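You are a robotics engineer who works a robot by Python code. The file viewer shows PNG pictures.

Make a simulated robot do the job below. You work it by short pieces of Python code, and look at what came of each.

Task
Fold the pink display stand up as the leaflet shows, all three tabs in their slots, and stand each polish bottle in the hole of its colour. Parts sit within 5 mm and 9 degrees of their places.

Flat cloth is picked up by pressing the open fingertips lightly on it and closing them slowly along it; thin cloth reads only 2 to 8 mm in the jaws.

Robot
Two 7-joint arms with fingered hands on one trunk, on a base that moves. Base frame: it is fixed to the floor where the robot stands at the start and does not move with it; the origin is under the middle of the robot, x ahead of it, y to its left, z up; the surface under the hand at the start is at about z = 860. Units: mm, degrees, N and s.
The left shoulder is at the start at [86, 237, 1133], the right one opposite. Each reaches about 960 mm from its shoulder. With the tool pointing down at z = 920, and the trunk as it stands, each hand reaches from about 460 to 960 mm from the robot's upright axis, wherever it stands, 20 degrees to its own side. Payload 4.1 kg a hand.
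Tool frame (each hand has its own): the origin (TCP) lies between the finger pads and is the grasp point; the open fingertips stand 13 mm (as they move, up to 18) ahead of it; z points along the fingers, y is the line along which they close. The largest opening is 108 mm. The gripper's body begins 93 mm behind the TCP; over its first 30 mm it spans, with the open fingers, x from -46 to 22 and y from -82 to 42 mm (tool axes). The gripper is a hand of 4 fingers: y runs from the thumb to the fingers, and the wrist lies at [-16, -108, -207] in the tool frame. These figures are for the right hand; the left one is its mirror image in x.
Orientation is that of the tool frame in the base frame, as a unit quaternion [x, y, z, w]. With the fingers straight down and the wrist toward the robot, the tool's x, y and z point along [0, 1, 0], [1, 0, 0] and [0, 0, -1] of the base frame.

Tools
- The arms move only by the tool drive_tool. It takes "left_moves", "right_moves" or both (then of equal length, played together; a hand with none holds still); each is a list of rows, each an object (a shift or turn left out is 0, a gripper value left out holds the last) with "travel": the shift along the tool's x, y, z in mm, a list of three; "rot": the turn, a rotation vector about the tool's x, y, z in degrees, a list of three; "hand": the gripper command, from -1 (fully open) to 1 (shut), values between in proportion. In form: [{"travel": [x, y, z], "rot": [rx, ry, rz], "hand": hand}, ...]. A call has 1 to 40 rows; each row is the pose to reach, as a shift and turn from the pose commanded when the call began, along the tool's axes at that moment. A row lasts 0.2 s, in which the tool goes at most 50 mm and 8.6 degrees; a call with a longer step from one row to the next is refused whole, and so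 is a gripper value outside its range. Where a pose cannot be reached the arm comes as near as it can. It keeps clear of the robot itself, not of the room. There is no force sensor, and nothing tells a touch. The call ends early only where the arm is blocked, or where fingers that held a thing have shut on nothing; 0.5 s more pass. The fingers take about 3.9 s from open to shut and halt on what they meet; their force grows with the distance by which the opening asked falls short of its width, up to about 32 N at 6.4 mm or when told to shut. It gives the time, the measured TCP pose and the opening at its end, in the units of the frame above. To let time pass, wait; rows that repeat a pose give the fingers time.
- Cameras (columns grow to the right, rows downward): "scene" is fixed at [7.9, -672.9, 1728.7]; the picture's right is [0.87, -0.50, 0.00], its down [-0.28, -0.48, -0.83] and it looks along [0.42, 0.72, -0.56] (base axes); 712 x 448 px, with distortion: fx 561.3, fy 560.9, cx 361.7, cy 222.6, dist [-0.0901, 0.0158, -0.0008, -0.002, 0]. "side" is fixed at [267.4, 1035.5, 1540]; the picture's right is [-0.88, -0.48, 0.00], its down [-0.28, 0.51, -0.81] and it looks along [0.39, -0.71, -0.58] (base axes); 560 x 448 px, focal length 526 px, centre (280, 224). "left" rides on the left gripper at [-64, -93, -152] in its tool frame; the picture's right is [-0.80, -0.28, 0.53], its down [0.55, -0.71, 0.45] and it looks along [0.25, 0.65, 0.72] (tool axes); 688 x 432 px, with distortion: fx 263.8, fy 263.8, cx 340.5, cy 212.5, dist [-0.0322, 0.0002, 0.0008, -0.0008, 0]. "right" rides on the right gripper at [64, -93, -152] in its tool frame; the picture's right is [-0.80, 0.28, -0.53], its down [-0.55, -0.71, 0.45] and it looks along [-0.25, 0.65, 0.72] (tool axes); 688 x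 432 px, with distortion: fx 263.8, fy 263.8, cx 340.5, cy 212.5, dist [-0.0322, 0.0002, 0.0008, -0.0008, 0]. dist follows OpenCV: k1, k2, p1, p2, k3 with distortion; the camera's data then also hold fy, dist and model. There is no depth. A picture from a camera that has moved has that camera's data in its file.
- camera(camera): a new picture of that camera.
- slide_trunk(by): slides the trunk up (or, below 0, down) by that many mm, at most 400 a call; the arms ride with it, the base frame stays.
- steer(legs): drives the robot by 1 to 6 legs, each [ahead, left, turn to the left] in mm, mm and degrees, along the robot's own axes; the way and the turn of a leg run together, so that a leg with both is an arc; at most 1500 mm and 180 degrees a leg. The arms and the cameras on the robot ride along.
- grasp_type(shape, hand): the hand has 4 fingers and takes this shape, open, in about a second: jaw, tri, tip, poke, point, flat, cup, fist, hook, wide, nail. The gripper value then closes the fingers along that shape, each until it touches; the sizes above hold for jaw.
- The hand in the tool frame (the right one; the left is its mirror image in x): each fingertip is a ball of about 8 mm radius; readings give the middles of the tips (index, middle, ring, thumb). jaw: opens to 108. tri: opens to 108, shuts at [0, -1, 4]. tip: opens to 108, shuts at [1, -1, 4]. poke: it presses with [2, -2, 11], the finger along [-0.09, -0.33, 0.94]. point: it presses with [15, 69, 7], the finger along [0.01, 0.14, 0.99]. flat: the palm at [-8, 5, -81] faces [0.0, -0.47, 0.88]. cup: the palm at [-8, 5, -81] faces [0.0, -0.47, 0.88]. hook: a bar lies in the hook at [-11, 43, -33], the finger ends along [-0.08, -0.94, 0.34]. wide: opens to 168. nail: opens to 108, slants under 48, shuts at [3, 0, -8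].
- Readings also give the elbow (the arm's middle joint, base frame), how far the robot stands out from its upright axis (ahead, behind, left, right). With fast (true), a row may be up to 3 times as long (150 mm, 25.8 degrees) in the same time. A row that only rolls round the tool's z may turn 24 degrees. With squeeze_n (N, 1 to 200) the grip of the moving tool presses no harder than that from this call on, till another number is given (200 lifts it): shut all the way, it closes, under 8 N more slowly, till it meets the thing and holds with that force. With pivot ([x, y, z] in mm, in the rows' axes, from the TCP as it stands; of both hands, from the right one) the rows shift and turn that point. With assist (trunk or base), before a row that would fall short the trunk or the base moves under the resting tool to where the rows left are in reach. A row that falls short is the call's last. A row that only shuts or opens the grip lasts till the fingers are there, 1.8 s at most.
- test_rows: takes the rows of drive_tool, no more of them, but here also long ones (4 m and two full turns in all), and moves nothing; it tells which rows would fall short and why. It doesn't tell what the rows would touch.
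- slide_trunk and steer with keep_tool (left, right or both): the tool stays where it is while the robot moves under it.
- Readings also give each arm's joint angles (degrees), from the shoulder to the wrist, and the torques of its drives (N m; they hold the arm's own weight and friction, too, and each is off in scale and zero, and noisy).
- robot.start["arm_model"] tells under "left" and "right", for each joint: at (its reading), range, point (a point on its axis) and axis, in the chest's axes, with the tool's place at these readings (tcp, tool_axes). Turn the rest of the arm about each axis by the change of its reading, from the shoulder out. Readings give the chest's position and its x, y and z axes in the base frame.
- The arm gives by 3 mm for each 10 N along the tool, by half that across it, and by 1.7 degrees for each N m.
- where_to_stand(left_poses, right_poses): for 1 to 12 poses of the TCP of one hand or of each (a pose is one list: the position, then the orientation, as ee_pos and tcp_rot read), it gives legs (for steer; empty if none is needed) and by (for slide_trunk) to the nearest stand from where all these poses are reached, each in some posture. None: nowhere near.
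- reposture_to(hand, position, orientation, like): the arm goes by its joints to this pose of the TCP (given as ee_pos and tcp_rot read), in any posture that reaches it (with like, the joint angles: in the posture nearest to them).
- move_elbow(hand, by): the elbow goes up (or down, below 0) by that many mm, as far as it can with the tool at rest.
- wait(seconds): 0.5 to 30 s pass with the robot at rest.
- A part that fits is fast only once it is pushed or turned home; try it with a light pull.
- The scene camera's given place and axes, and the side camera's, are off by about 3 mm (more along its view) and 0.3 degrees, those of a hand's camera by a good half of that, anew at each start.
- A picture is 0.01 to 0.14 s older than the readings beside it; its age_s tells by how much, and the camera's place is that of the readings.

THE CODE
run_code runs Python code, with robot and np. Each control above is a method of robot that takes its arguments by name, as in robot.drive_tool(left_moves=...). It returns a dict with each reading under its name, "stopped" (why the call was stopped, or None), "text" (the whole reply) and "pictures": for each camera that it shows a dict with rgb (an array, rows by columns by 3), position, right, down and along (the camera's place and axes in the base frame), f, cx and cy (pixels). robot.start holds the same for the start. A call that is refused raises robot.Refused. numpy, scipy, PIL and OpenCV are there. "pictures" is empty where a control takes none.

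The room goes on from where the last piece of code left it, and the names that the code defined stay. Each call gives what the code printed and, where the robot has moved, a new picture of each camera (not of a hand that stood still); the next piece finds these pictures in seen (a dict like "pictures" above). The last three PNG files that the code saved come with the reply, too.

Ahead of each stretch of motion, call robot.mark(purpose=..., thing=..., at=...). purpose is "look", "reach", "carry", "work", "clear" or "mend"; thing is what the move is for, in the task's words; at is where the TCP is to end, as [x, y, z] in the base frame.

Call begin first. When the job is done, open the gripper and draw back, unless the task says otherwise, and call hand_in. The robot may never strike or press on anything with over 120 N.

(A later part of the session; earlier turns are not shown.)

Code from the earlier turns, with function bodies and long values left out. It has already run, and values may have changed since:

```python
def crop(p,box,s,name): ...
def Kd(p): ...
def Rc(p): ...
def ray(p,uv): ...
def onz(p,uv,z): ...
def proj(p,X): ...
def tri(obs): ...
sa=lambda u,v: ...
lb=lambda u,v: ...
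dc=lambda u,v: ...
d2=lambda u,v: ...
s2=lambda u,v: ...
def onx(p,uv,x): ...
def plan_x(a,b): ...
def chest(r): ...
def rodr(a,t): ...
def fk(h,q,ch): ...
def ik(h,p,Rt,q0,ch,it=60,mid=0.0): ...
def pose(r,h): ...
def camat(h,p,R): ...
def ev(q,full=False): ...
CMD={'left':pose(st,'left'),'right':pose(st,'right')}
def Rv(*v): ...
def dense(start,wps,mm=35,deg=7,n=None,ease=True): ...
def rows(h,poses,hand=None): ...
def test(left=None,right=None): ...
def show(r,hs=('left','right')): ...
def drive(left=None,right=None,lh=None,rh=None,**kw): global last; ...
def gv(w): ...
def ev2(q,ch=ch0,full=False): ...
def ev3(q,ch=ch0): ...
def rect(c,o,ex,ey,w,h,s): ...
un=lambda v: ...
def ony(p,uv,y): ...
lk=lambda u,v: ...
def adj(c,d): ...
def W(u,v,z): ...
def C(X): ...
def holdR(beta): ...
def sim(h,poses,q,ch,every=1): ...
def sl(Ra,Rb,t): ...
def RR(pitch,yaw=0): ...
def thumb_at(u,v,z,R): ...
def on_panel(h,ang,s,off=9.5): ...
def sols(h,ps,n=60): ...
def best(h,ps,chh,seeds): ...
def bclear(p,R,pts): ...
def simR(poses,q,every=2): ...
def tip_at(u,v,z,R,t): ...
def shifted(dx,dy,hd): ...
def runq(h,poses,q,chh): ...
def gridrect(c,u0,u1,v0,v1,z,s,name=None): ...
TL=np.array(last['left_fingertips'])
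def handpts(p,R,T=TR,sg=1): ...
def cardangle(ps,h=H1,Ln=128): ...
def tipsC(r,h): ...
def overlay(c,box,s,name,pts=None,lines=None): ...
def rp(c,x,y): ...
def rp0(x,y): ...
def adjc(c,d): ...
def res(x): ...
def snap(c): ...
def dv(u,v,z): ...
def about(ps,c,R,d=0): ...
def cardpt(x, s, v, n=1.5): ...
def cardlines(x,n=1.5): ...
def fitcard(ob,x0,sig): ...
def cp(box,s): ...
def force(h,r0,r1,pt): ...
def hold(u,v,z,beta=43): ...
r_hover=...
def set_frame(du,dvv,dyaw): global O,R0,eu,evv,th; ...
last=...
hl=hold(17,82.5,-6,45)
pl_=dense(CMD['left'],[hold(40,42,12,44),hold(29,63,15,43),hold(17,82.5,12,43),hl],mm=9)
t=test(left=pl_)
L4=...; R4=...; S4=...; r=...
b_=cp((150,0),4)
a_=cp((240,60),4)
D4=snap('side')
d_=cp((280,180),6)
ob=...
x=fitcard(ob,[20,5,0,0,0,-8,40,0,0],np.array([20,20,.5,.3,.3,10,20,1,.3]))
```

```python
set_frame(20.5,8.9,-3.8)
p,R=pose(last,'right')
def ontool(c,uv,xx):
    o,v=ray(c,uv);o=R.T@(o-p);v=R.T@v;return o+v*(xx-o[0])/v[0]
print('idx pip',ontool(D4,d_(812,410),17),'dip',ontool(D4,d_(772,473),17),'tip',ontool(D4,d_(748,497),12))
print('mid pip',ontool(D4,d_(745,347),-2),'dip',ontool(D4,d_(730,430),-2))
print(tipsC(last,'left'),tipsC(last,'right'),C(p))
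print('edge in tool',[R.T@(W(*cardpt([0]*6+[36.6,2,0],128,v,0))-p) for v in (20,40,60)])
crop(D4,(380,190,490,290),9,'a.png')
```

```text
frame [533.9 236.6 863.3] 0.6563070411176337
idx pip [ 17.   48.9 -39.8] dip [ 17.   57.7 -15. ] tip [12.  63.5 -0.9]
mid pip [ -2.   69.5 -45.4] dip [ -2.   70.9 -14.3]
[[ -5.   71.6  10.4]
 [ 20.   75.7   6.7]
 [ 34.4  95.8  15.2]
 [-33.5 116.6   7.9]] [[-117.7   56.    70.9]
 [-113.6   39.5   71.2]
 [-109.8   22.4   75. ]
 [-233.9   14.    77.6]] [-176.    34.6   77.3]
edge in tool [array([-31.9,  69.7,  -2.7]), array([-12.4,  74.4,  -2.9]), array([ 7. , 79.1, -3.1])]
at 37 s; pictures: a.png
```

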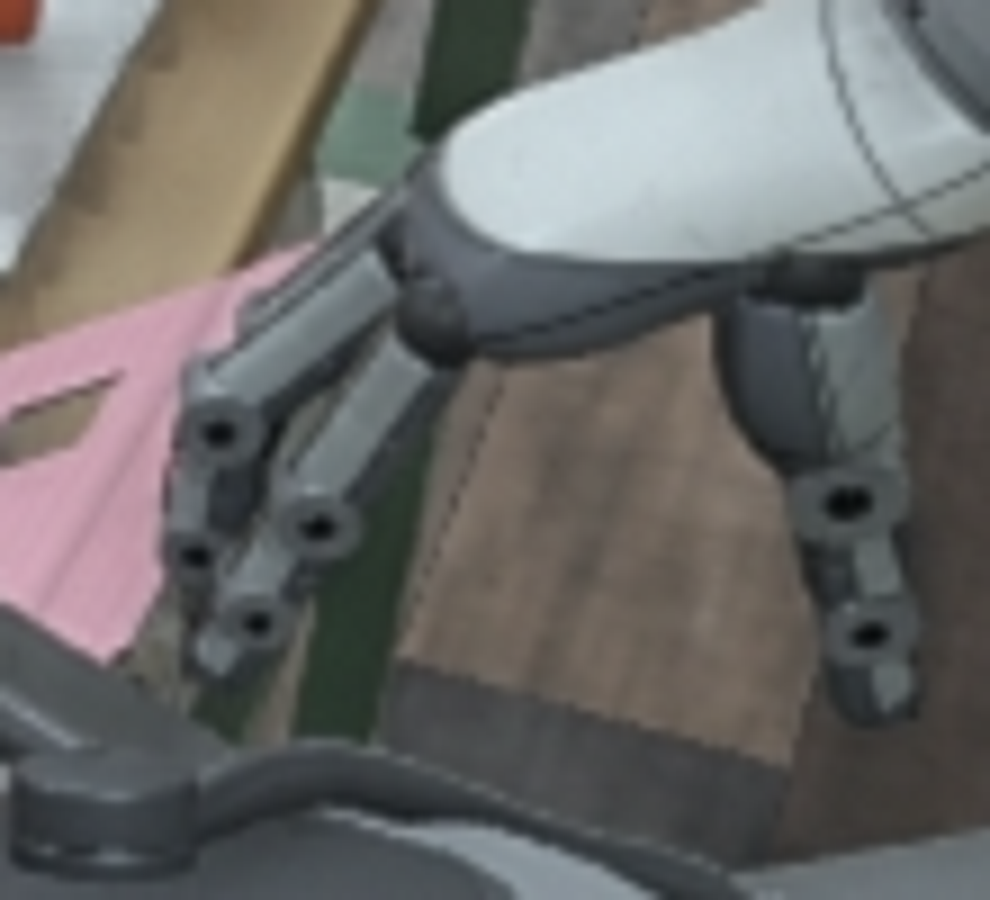

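```python
def hold(u,v,z,beta=43): 
    R=holdR(beta);return (W(u,v,z)-R@TL[0],R)
print(C(CMD['left'][0]+TL@CMD['left'][1].T))
h0=CMD['left'];hv=hold(18,82.5,10.5,44)
pl_=dense(h0,[(h0[0]+dv(2,0,16),h0[1]),hv],mm=12)
robot.mark(purpose='mend',thing='pink display stand (hold its base)',at=hv[0].tolist())
t=test(left=pl_)
if 'every row' in t['text']:
    r=drive(left=pl_,right=[CMD['right']]*len(pl_));print(tipsC(r,'left'),tipsC(r,'right'),force('left',r_hover,r,W(30,82,0)))
    L4=snap('left');D4=snap('side');R4=snap('right')
    x=np.array([0,0,0,0,0,0,50,1,0.])
    overlay(L4,(150,0,450,250),4,'b.png',tipsC(r,'left'),cardlines(x,1.5)[:3])
    overlay(R4,(240,60,480,300),4,'a.png',None,cardlines(x,1.5)[:3])
    overlay(D4,(280,180,440,300),6,'c.png',None,cardlines(x,1.5)[:3])
```

```text
[[ -8.4  73.2  -6. ]
 [ 18.5  75.   -6. ]
 [ 34.9  94.    5. ]
 [-32.8 116.5  -1.3]]
every row is in reach
left fingertips at the last pose, as now bent (base frame): [[554.0, 317.0, 879.0], [579.0, 320.0, 875.0], [594.0, 339.0, 884.0], [528.0, 364.0, 879.0]]
t 39.6 stopped None chest [4.9, 220.2, 1125.5]
left [525.8 425.1 852.3] err [-0.5  2.9  0.7] [ 0.   0.1 -0.2] open 0.0 
  q [109.8, 79.3, -134.1, 121.1, -107.9, 11.5, -172.5] elbow [342.0, 716.2, 1296.0] 
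  tq [14.7, 0.46, 7.47, -0.36, 0.56, -0.78, 0.22] 
  tips [[-12.4, 104.0, -26.9], [10.6, 113.9, -21.0], [35.6, 104.9, -26.1], [-14.0, 53.7, -30.3]]
right [359.  269.6 941.9] err [0.7 0.5 0.6] [-0.1  0.1 -0.1] open 104.7 
  q [91.5, 19.8, -66.4, 129.0, -118.6, 102.7, -78.3] elbow [450.6, -44.5, 1165.8] 
  tq [15.67, 6.54, 7.32, 2.1, 0.18, -0.1, -0.04] 
  tips [[7.1, 61.9, 4.1], [-9.9, 62.0, 3.8], [-27.4, 62.6, 0.0], [-6.5, -61.1, 2.0]]
[[ 18.3  85.6  11.3]
 [ 44.1  85.9  10.8]
 [ 61.8 103.1  21.7]
 [ -3.7 130.9  14.7]] [[-116.2   56.5   72.2]
 [-112.1   40.    72.5]
 [-107.2   23.1   76.3]
 [-232.4   14.3   78.9]] [-8.4 11.5 10.4]
at 40 s; pictures: scene, left, side, b.png, a.png, c.png
```

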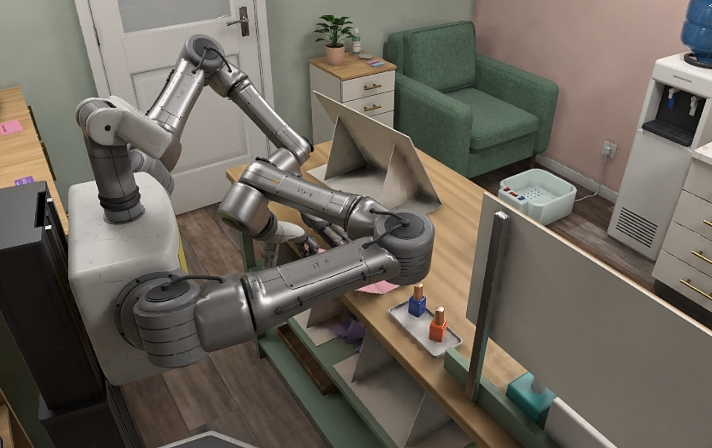

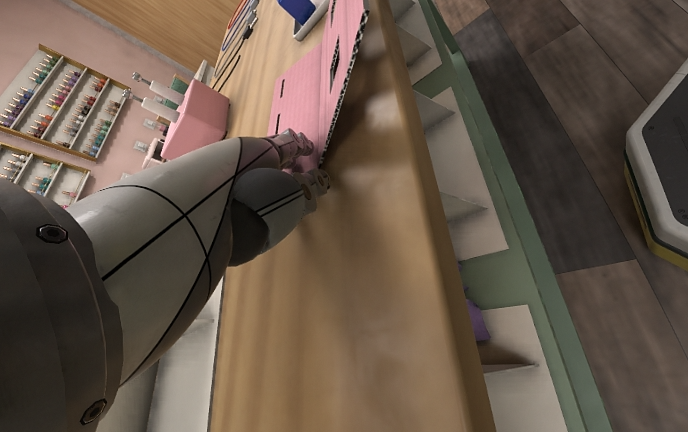

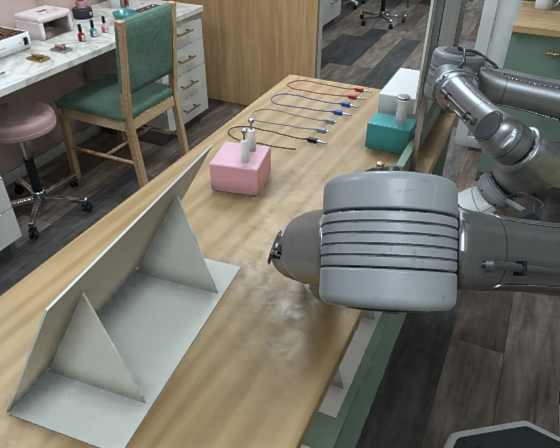

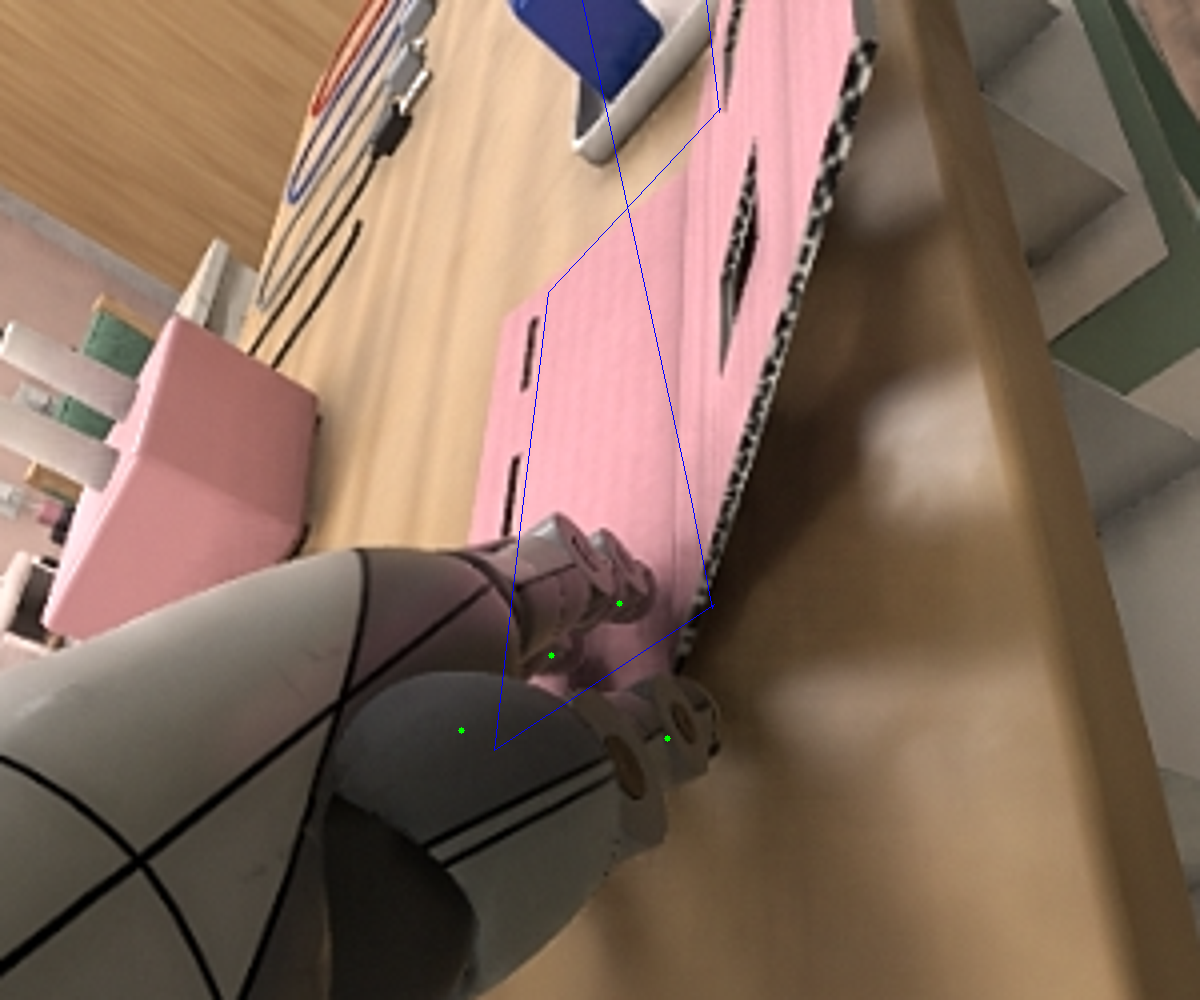

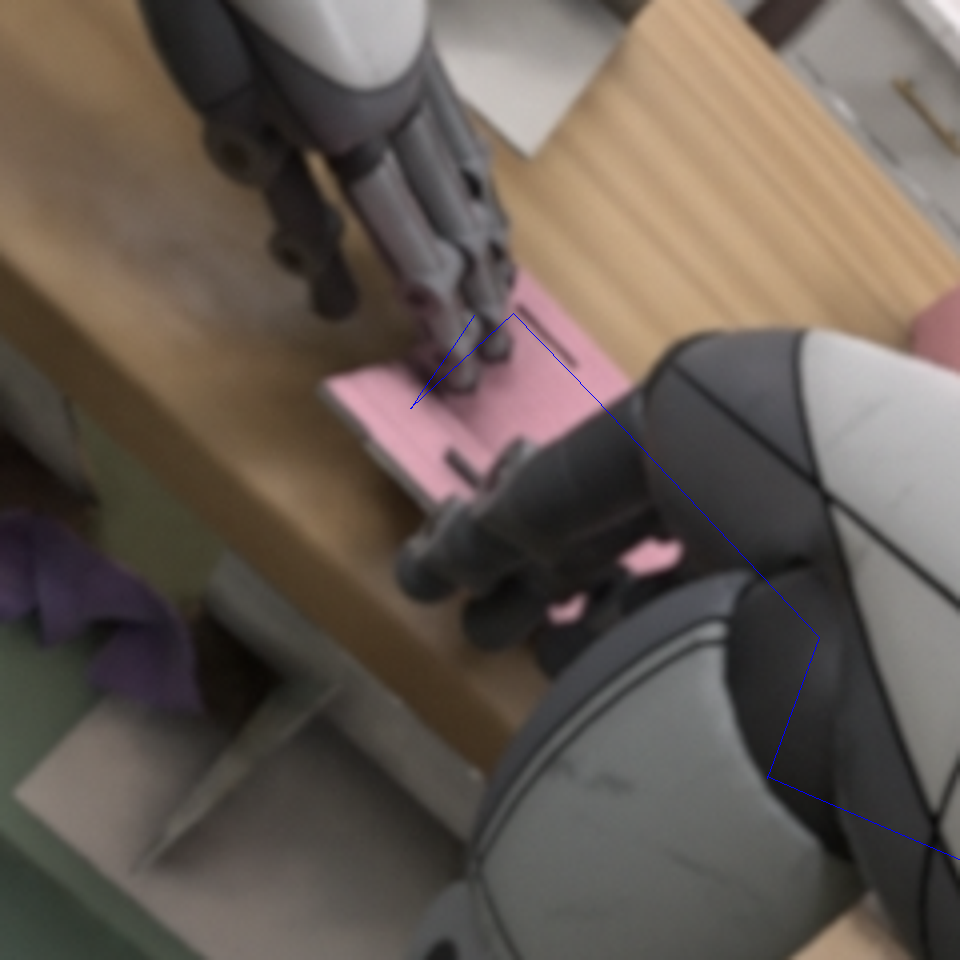

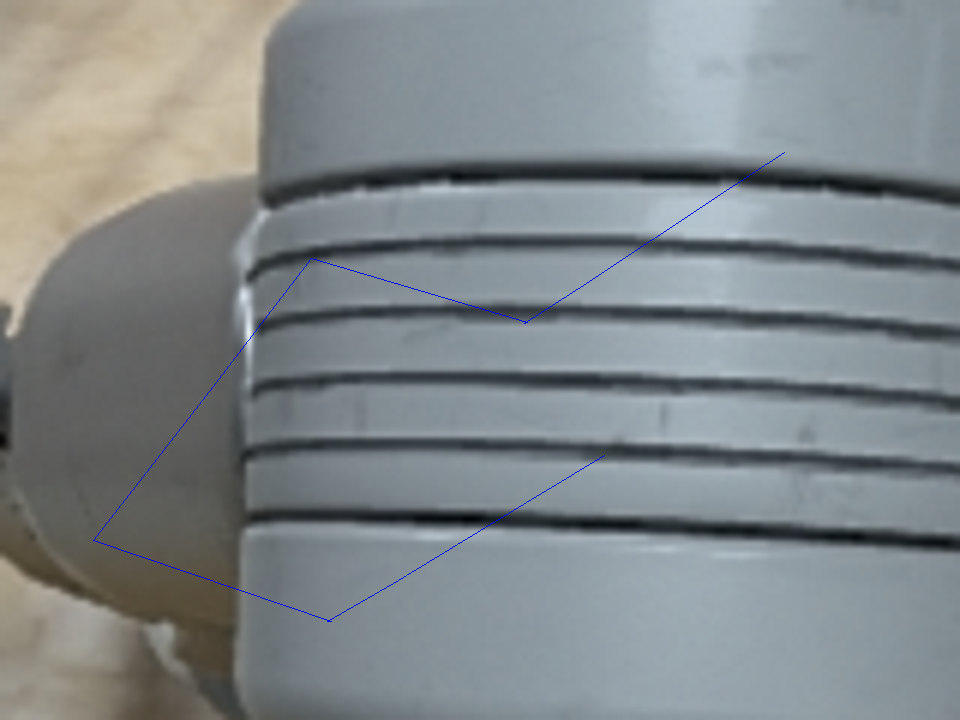

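```python
b_=cp((150,0),4);a_=cp((240,60),4)
ob=[(L4,(0,90),b_(670,672)),(L4,(128,90),b_(858,38)),(L4,(-66.4,-60),b_(530,353)),(L4,(-84.5,-90),b_(505,318)),(L4,(0,-90),b_(684,172)),(L4,(49.3,57.7),b_(721,378)),(L4,(80.7,26.3),b_(754,138)),(R4,(-66.4,76),a_(520,308)),(R4,(-66.4,44),a_(577,367)),(R4,(128,90),a_(328,380))]
x=fitcard(ob,[12,10,0,0,-4,0,37,0,0],np.array([20,20,.5,.3,5,10,20,1,.3]))
overlay(L4,(150,0,450,250),4,'b.png',tipsC(r,'left'),cardlines(x,1.5))
set_frame(x[0],x[1],x[5]);print(tipsC(last,'left'),tipsC(last,'right'))
ch=chest(last)
for yw,b in [(0,44),(6,44),(10,44),(10,41)]:
    h=hold(19,83,5,b);h=about(h,W(46,83,5),Rv(0,0,yw))
    q,e,a,pts=ik('left',h[0]-[4,0,0],h[1],[90,85,-105,128,-120,25,-160],ch);print(yw,b,q,round(e),C(h[0]+TL@h[1].T).round().tolist())
```

```text
[12.9, 12.6, 0.2, 0.2, -6.3, -0.1, 37.4, 0.7, 0.1] res [0.2, 1.5, -0.4, -0.0, -0.3, 0.7, -1.0, 1.1, 1.5, -1.7, -0.8, 3.4, 0.4, -3.0, 0.6, 0.2, 0.7, 0.7, 0.1, 1.6]
frame [546.6 249.3 863.3] 0.5858007053204665
[[  5.4  73.   11.3]
 [ 31.1  73.3  10.8]
 [ 48.8  90.6  21.7]
 [-16.7 118.3  14.7]] [[-129.1   43.7   72.2]
 [-125.    27.3   72.5]
 [-120.1   10.4   76.3]
 [-245.2    1.4   78.9]]
0 44 [ 115.5   73.8 -145.   117.4 -107.7    3.  -170. ] 0 [[19.0, 83.0, 5.0], [46.0, 83.0, 5.0], [64.0, 101.0, 16.0], [-3.0, 128.0, 9.0]]
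6 44 [  91.4   84.8 -110.5  122.6 -113.5   24.  -167.4] 0 [[19.0, 80.0, 5.0], [46.0, 83.0, 5.0], [62.0, 103.0, 16.0], [-7.0, 123.0, 9.0]]
10 44 [  88.4   84.7 -105.   125.8 -121.    29.9 -156.1] 0 [[19.0, 78.0, 5.0], [46.0, 83.0, 5.0], [60.0, 104.0, 16.0], [-10.0, 119.0, 9.0]]
10 41 [  86.1   85.5 -104.4  125.6 -123.2   26.3 -154.6] 0 [[19.0, 78.0, 5.0], [46.0, 83.0, 5.0], [60.0, 104.0, 15.0], [-10.0, 119.0, 7.0]]
at 40 s; pictures: b.png
```

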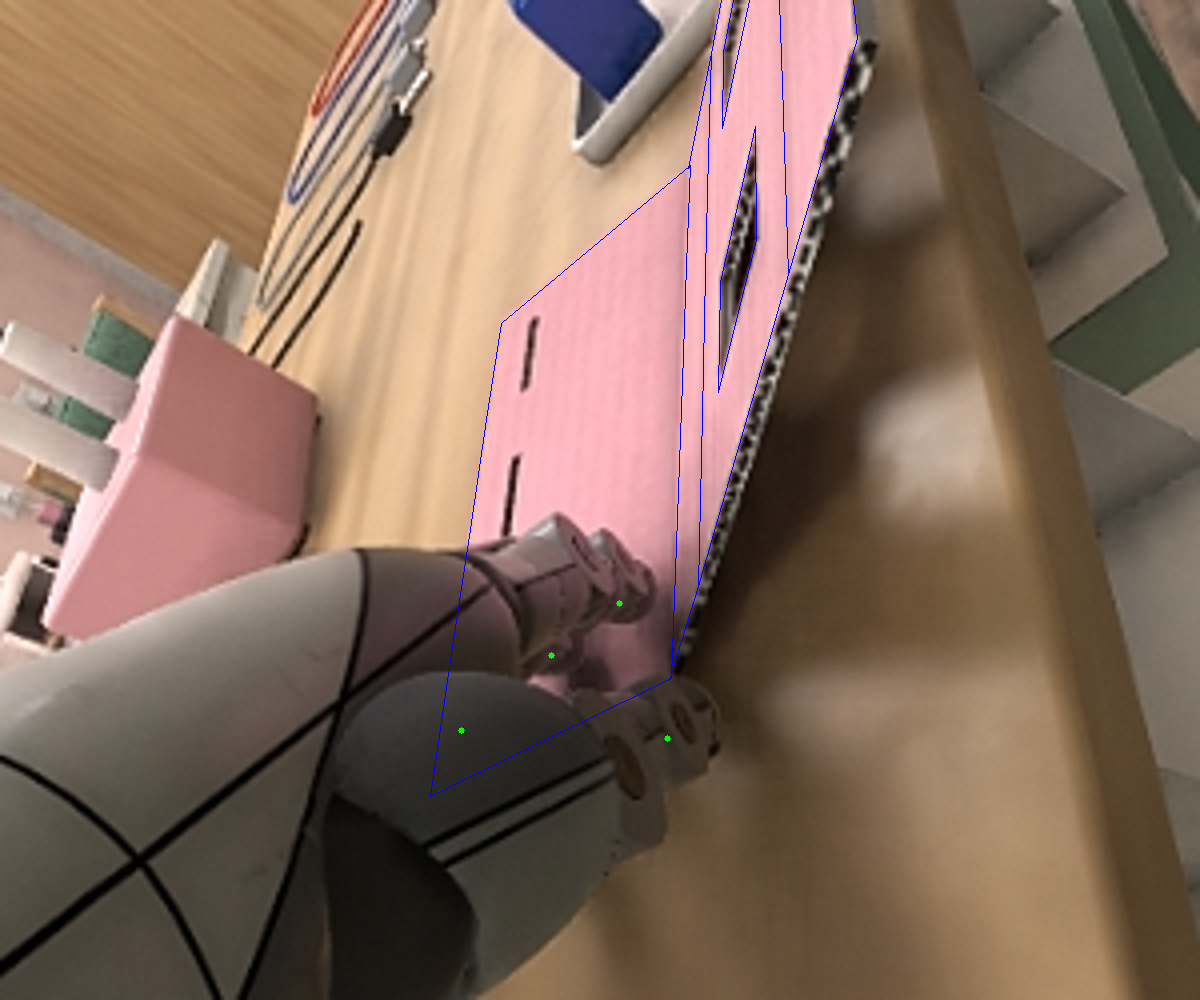

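```python
Rs=RR(90,16)
pr_=dense(CMD['right'],[(W(-199,32,70),Rs),(W(-198,46,44),Rs),(W(-183,48,56),Rs)],mm=12)
q=simR(pr_,last['right_joint angles'],2)
def hold6(u,v,z,b=44): return about(hold(u,v,z,b),W(u+27,v,z),Rv(0,0,7))
h0=CMD['left']
pl_=dense(h0,[about(h0,W(31,72,10),Rv(0,0,3),dv(4,0,11)),hold6(18,80,23),hold6(21,83,14)],mm=9)
n=len(pr_);pl_=[h0]*n+pl_;pr_=pr_+[pr_[-1]]*(len(pl_)-n)
robot.mark(purpose='mend',thing='pink display stand (prop the card, hold its base)',at=pl_[-1][0].tolist())
t=test(left=pl_,right=pr_)
if 'every row' in t['text']:
    r=drive(left=pl_,right=pr_);print(tipsC(r,'left'),tipsC(r,'right'))
    L4=snap('left');D4=snap('side');R4=snap('right')
    x=np.array([0,0,0,0,0,0,37.4,.7,0.])
    overlay(L4,(150,0,450,250),4,'b.png',tipsC(r,'left'),cardlines(x,1.5)[:3])
    overlay(R4,(240,60,480,300),4,'a.png',None,cardlines(x,1.5)[:3])
```

```text
0 [355. 272. 940.] [  91.   19.  -67.  129. -119.  103.  -78.] 0 0 elb [ 450.  -40. 1164.] wr [ 256.  229. 1150.] (49, 0)
2 [347. 282. 929.] [  92.   17.  -69.  130. -122.  103.  -77.] 0 0 elb [ 451.  -24. 1158.] wr [ 244.  236. 1136.] (60, 0)
4 [348. 293. 908.] [  90.   15.  -71.  128. -125.  102.  -76.] 0 0 elb [ 451.  -13. 1144.] wr [ 245.  246. 1115.] (67, 0)
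6 [359. 295. 915.] [  91.   16.  -70.  127. -125.  101.  -78.] 0 0 elb [ 451.  -19. 1150.] wr [ 256.  249. 1122.] (63, 0)
7 [363. 295. 919.] [  91.   16.  -70.  126. -124.  100.  -79.] 0 0 elb [ 451.  -22. 1153.] wr [ 260.  249. 1126.] (61, 0)
every row is in reach
left fingertips at the last pose, as now bent (base frame): [[567.0, 330.0, 877.0], [593.0, 335.0, 877.0], [608.0, 354.0, 888.0], [540.0, 372.0, 881.0]]
right fingertips at the last pose, as now bent (base frame): [[421.0, 321.0, 915.0], [426.0, 304.0, 915.0], [431.0, 286.0, 919.0], [307.0, 271.0, 917.0]]
t 42.7 stopped None chest [5.8, 220.7, 1126.7]
left [529.8 429.7 855.7] err [-0.3  1.3  0.6] [-0.1 -0.2 -0. ] open 0.0 
  q [103.8, 82.5, -123.3, 123.7, -118.4, 20.9, -157.9] elbow [331.2, 730.2, 1277.1] 
  tq [14.26, 2.36, 8.02, -0.03, 0.4, -0.68, 0.22] 
  tips [[-13.0, 103.7, -25.7], [10.6, 113.9, -21.0], [35.6, 104.9, -26.1], [-14.0, 53.7, -30.3]]
right [363.8 294.8 919.2] err [ 0.7 -0.6 -0.1] [ 0.1 -0.1 -0.1] open 104.7 
  q [96.9, 17.4, -74.4, 126.4, -121.6, 94.8, -74.6] elbow [448.5, -14.9, 1194.9] 
  tq [15.16, 6.92, 8.11, 1.96, 0.06, 0.02, -0.01] 
  tips [[7.1, 61.9, 4.1], [-9.9, 62.0, 3.8], [-27.4, 62.6, 0.0], [-6.5, -61.1, 2.0]]
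[[ 21.4  81.6  13.8]
 [ 47.3  84.9  14.8]
 [ 62.7 104.3  25.7]
 [ -5.6 123.6  18.3]] [[-124.7   71.2   51.9]
 [-120.    54.9   52.2]
 [-114.6   38.2   56. ]
 [-239.3   24.3   53.8]]
at 43 s; pictures: scene, right, left, side, b.png, a.png
```

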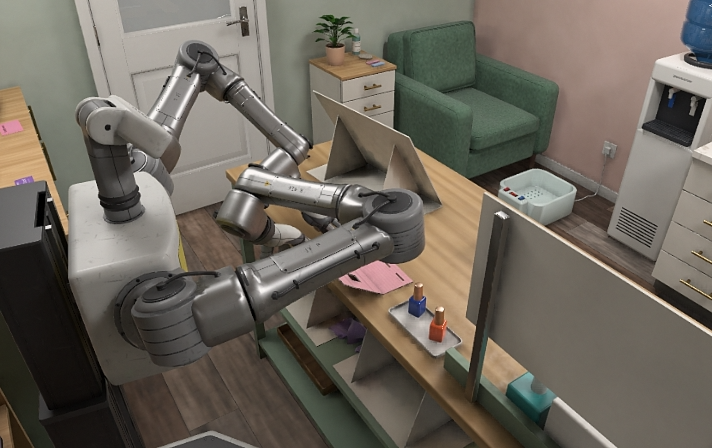

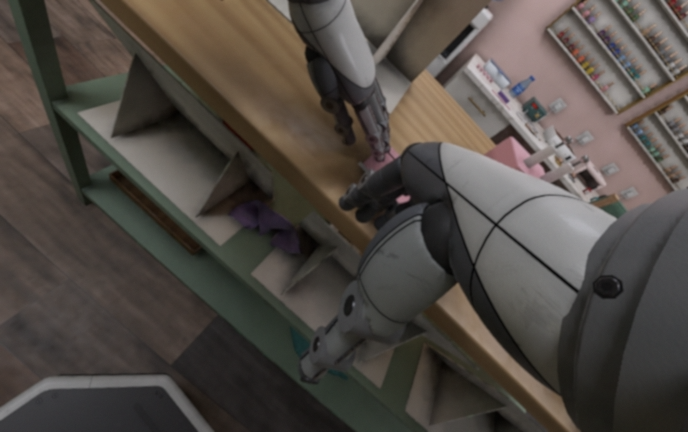

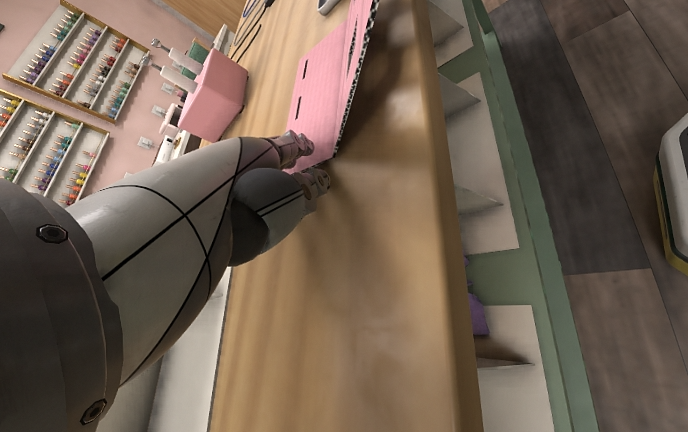

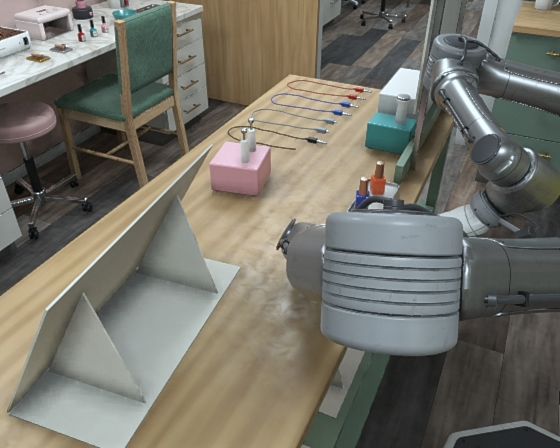

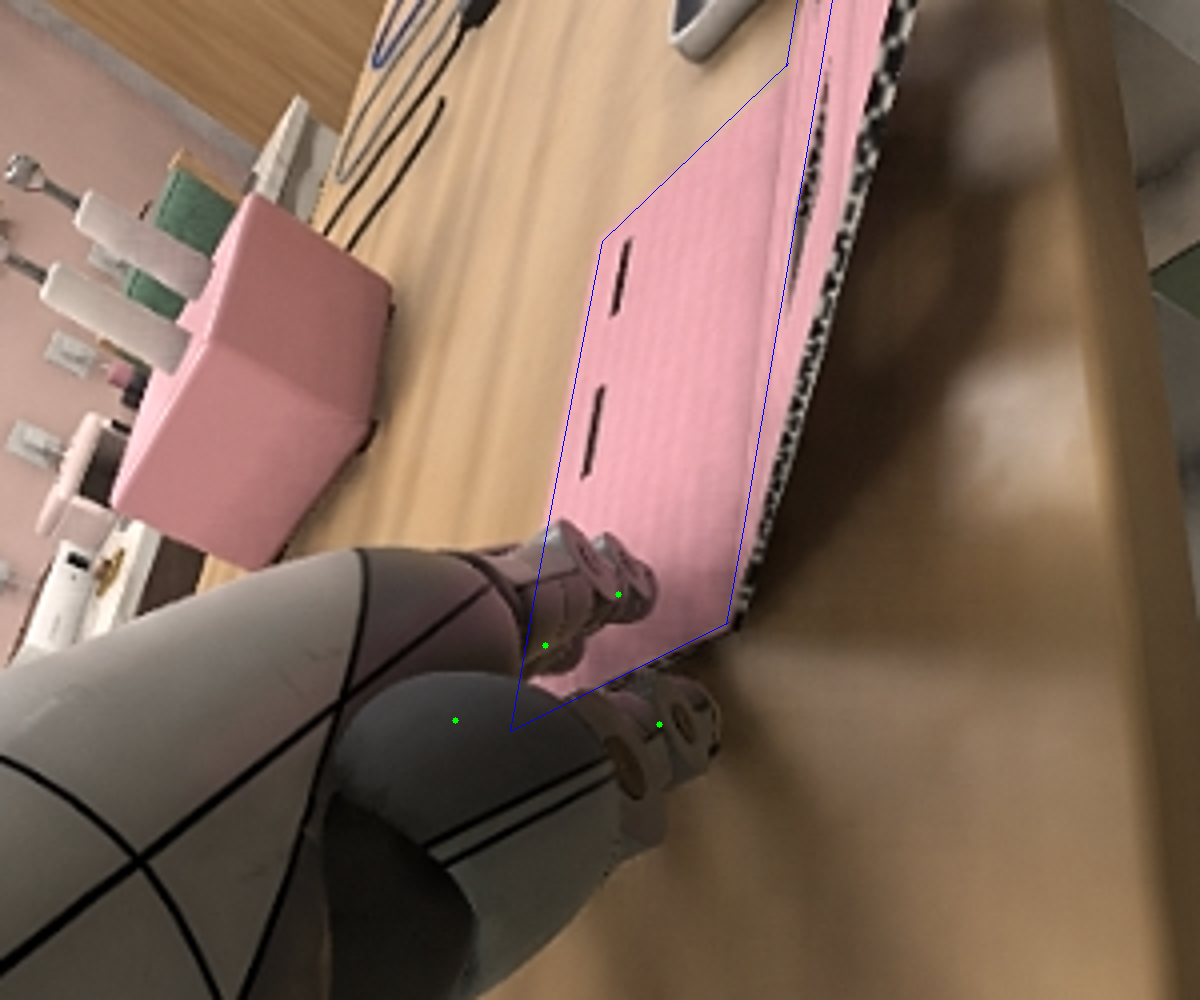

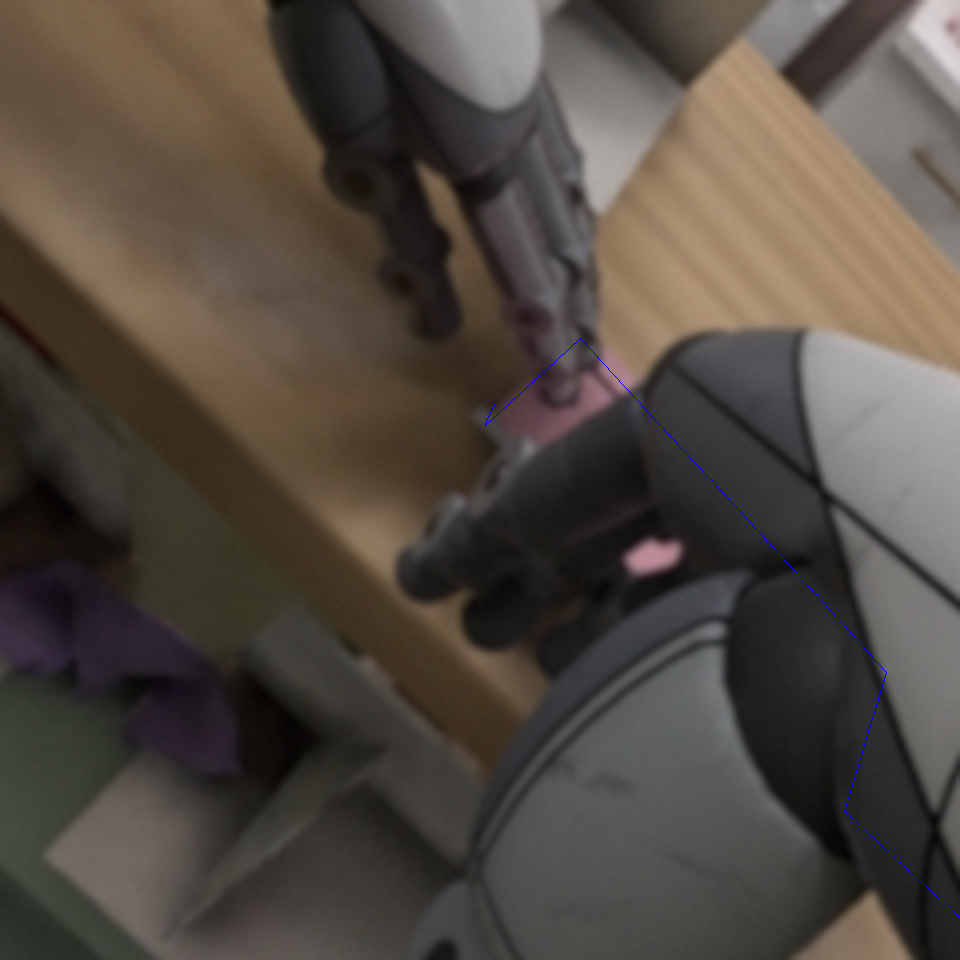

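```python
TJ=np.array([-10,62,4.])
def h2(t1): a=np.radians(t1);return np.array([-32*np.cos(a),-1.5+32*np.sin(a)])
wp=[]
for t1,psi,zz,ya in [(42,47,-24,15),(52,61,-28,13),(63,76,-32,10)]:
    u,z=on_panel(h2(t1),psi,98,1.5);wp.append(tip_at(u,60,z,RR(90,ya),[-10,79,zz]))
u,z=on_panel(h2(76),95,84,9.5);wp.append(tip_at(u,60,z,RR(90,7),[-10,71,-14]))
for t1,psi,s,ya in [(82,116,76,4),(88,134,82,1),(93,152,87,0)]:
    u,z=on_panel(h2(t1),psi,s,7.5);wp.append(tip_at(u,60,z,RR(89,ya),TJ))
pr_=dense(CMD['right'],wp,mm=13)
q=simR(pr_,last['right_joint angles'],4)
hl=hold6(20.5,80.5,-6,46)
pl_=dense(CMD['left'],[hold6(20.5,80.5,7,45),hl],n=5)
pr_=[CMD['right']]*5+pr_;pl_=pl_+[hl]*(len(pr_)-5)
robot.mark(purpose='work',thing='pink display stand (fold 2: top over)',at=pr_[-1][0].tolist())
t=test(left=pl_,right=pr_)
if 'every row' in t['text']:
    r_hover=last
    r=drive(left=pl_,right=pr_);print(tipsC(r,'left'),tipsC(r,'right'),force('left',r_hover,r,W(30,82,0)))
    L4=snap('left');S4=snap('scene');R4=snap('right')
    x=np.array([0,0,0,0,0,0,93,57,6.])
    overlay(L4,(190,0,430,220),5,'b.png',tipsC(r,'left'),cardlines(x,-1.5)[:3])
    overlay(R4,(240,100,480,340),4,'a.png',None,cardlines(x,-1.5)[:3])
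    overlay(S4,(320,220,440,320),8,'c.png',None,cardlines(x,-1.5)[:3])
```

```text
0 [366. 296. 922.] [  97.   18.  -74.  126. -121.   95.  -75.] 0 0 elb [ 449.  -19. 1194.] wr [ 263.  250. 1129.] (65, 0)
4 [405. 301. 947.] [  98.   20.  -72.  120. -118.   93.  -80.] 0 0 elb [ 446.  -32. 1209.] wr [ 299.  261. 1154.] (57, 0)
8 [453. 308. 961.] [  99.   21.  -72.  112. -117.   92.  -84.] 0 0 elb [ 445.  -37. 1214.] wr [ 344.  276. 1168.] (54, 0)
12 [502. 314. 968.] [  99.   21.  -72.  104. -118.   90.  -88.] 0 0 elb [ 445.  -37. 1215.] wr [ 388.  288. 1173.] (55, 0)
16 [548. 319. 953.] [  98.   19.  -74.   95. -120.   88.  -91.] 0 0 elb [ 447.  -29. 1202.] wr [ 432.  301. 1158.] (59, 0)
18 [559. 319. 944.] [  97.   19.  -74.   93. -121.   87.  -91.] 0 0 elb [ 448.  -27. 1196.] wr [ 443.  302. 1149.] (59, 0)
every row is in reach
left fingertips at the last pose, as now bent (base frame): [[567.0, 328.0, 856.0], [593.0, 332.0, 857.0], [607.0, 351.0, 868.0], [539.0, 370.0, 862.0]]
right fingertips at the last pose, as now bent (base frame): [[621.0, 328.0, 942.0], [622.0, 310.0, 942.0], [622.0, 292.0, 946.0], [499.0, 312.0, 941.0]]
t 47.9 stopped None chest [4.2, 220.6, 1125.0]
left [529.3 427.3 844.3] err [-0.3  0.7  5.6] [-2.2 -1.2 -0.1] open 0.0 
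  q [100.1, 82.0, -119.8, 124.2, -123.5, 22.2, -153.7] elbow [335.2, 733.9, 1266.8] 
  tq [8.91, 2.05, 3.05, 0.75, 0.25, 1.09, -0.17] 
  tips [[-13.4, 104.3, -27.2], [10.9, 114.9, -21.1], [35.6, 104.9, -26.1], [-14.3, 54.1, -31.1]]
right [558.9 318.7 945.5] err [ 0.1 -0.7  1.4] [-0.1 -0.1 -0.1] open 104.2 
  q [97.3, 19.2, -74.3, 93.6, -120.8, 86.6, -91.3] elbow [446.9, -28.5, 1201.2] 
  tq [18.25, 9.25, 8.05, 1.18, -0.2, -0.29, -0.03] 
  tips [[8.2, 60.9, 4.2], [-10.2, 63.1, 3.2], [-27.5, 61.8, 0.8], [-6.5, -61.1, 2.0]]
[[ 20.3  78.3   4.3]
 [ 47.2  81.8   4.4]
 [ 61.7 101.9  15.3]
 [ -6.7 120.7   7.7]] [[ 74.   77.4  79.1]
 [ 76.1  59.   80.2]
 [ 74.8  41.7  82.6]
 [-48.1  62.9  79.1]] [ 3.1 -3.6  8.1]
at 48 s; pictures: scene, right, left, side, b.png, a.png, c.png
```

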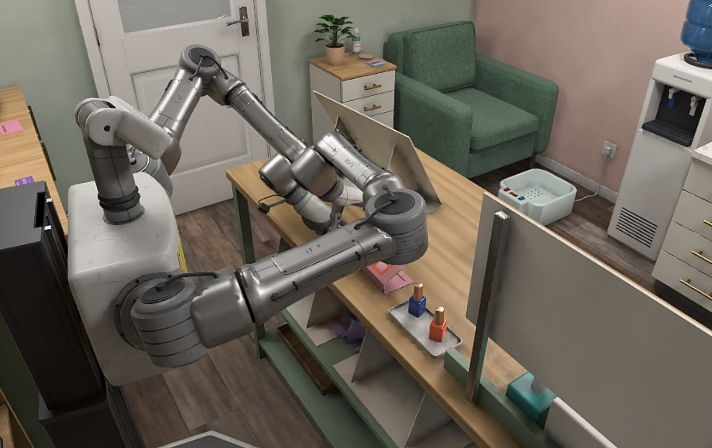

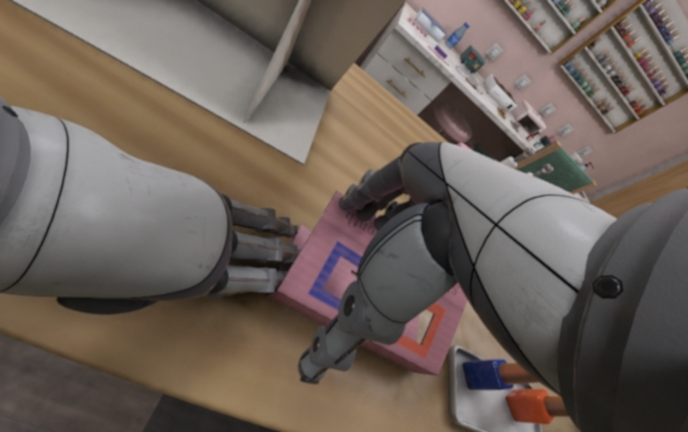

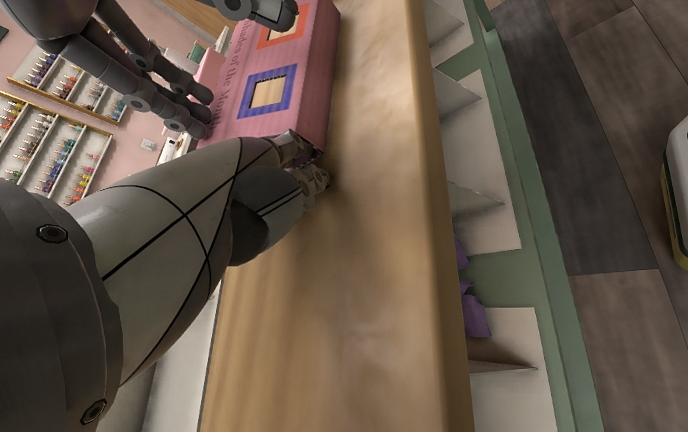

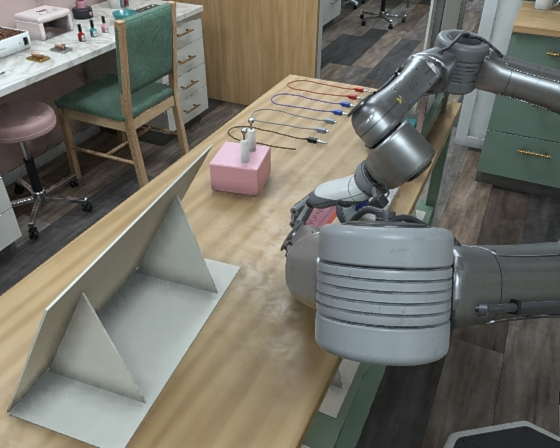

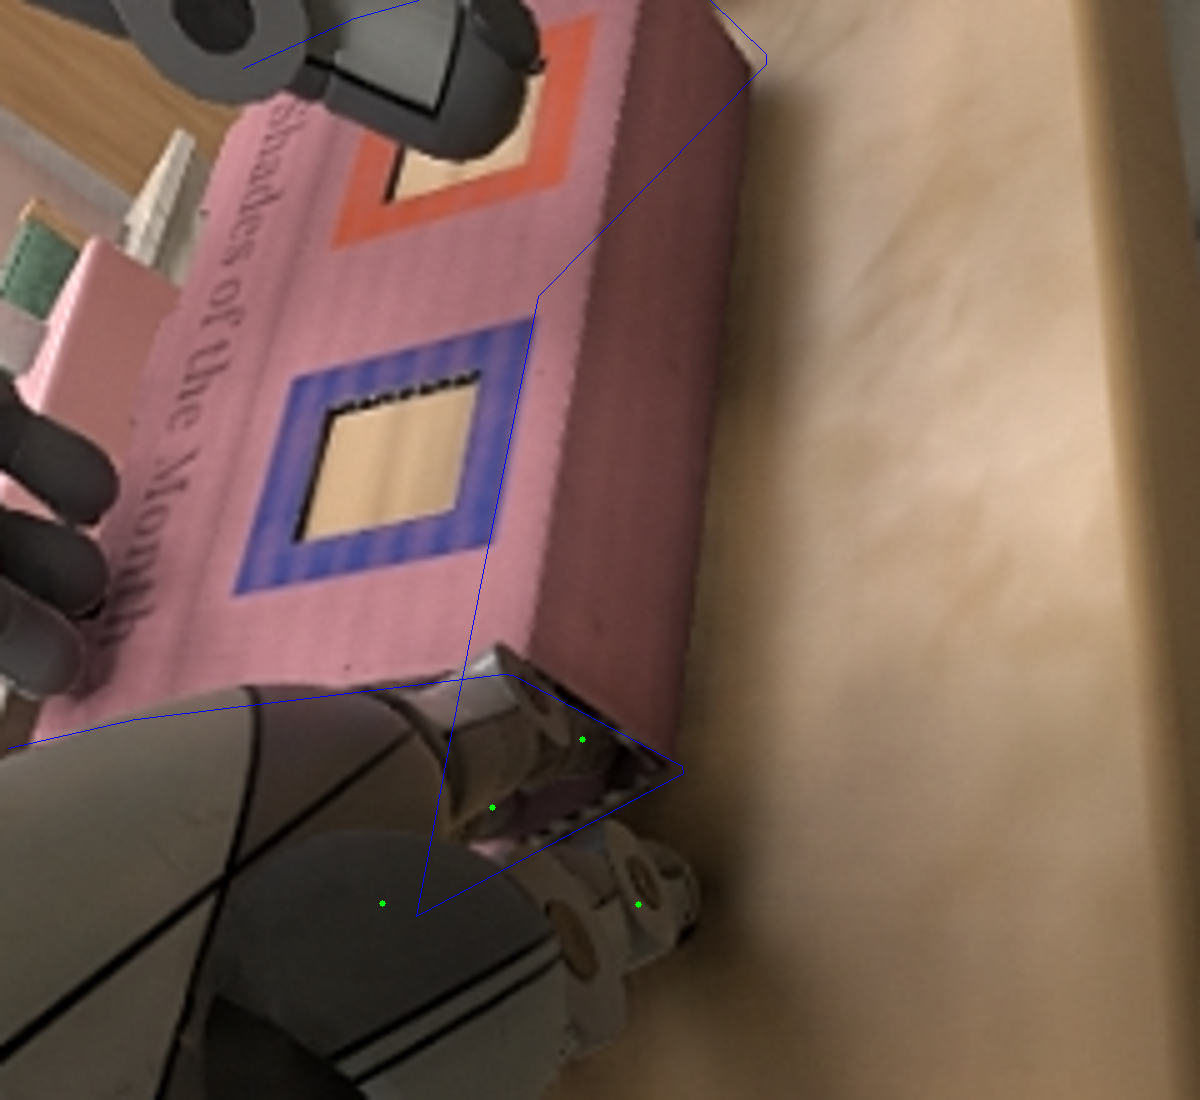

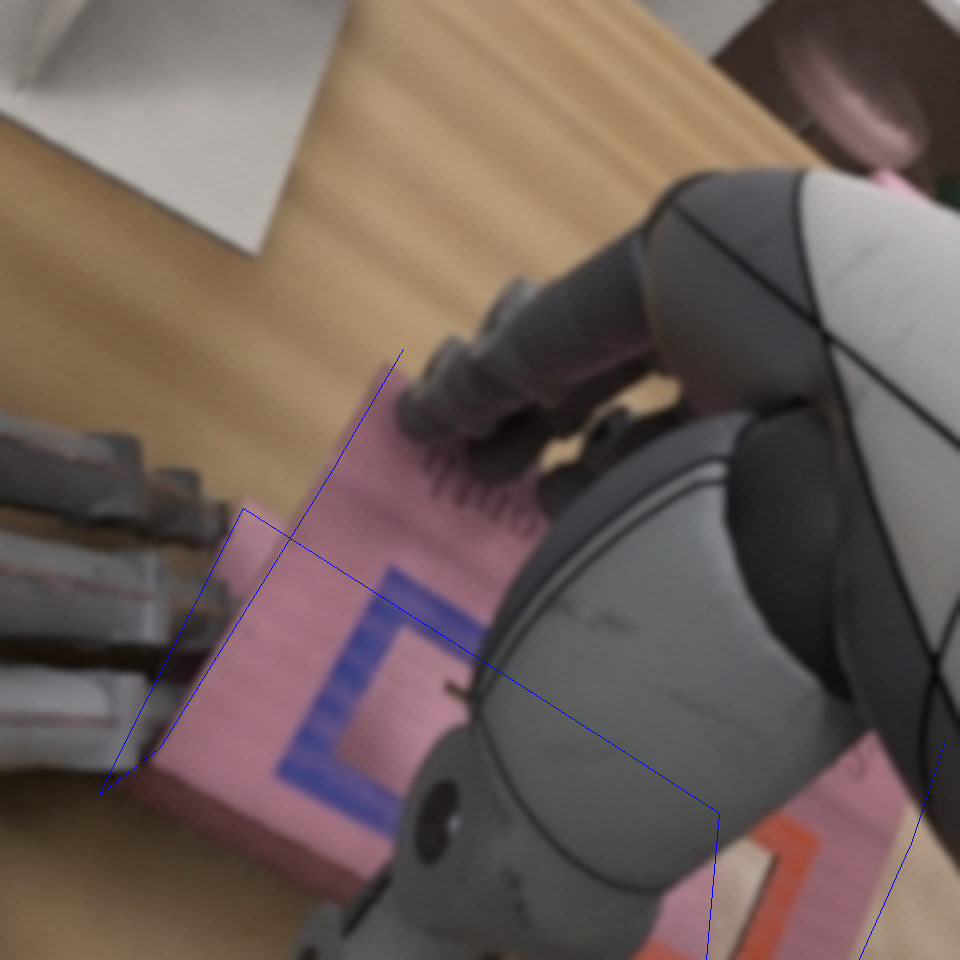

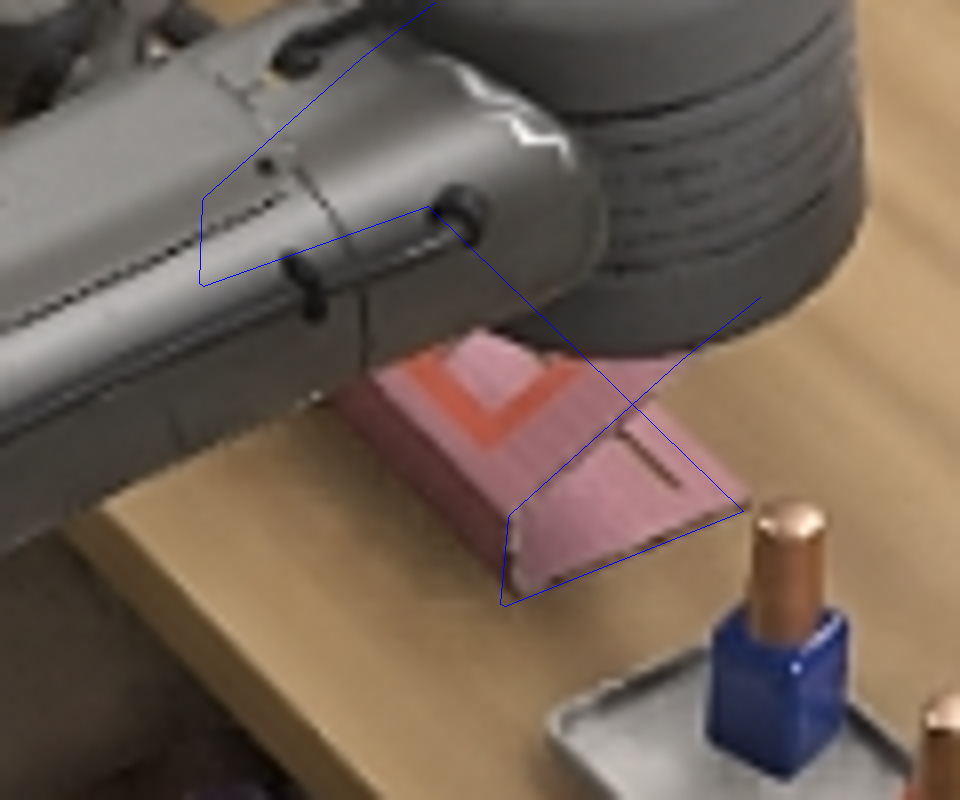

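```python
b_=cp((190,0),5);a_=cp((240,100),4);c_=cp((320,220),8)
ob=[(L4,(.01,90,-1.5),b_(676,764)),(L4,(.01,-90,-1.5),b_(754,76)),(L4,(49.3,57.7,-1.5),b_(454,510)),(L4,(80.7,57.7,-1.5),b_(293,544)),(L4,(49.3,26.3,-1.5),b_(483,367)),(L4,(80.7,26.3,-1.5),b_(327,410)),(L4,(80.7,-26.3,-1.5),b_(384,205)),(L4,(49.3,-26.3,-1.5),b_(526,164)),
(R4,(128,90,-1.5),a_(385,360)),(R4,(-84.5,90),a_(246,497)),(R4,(49.3,57.7,-1.5),a_(335,758)),(R4,(80.7,57.7,-1.5),a_(407,623)),
(S4,(-84.5,-90),c_(751,496)),(S4,(0,-90,0),c_(520,591))]
x=fitcard(ob,[2,1,0,0,0,0,88,60,6],np.array([20,20,1,.3,.3,10,20,20,5]))
overlay(L4,(190,0,430,220),5,'b.png',tipsC(r,'left'),cardlines(x,-1.5))
```

```text
[3.2, -0.2, -0.1, 0.3, 0.0, 1.1, 82.0, 70.8, 5.7] res [0.0, 0.6, -0.2, -0.7, -0.3, 0.1, -0.7, 0.6, -0.1, 0.3, -0.2, -0.2, -0.8, 0.9, -0.1, 0.1, 0.5, 0.9, 0.0, -0.2, -0.1, 0.8, -0.0, 1.0, 0.3, 0.1, -0.1, 1.0]
at 48 s; pictures: b.png
```

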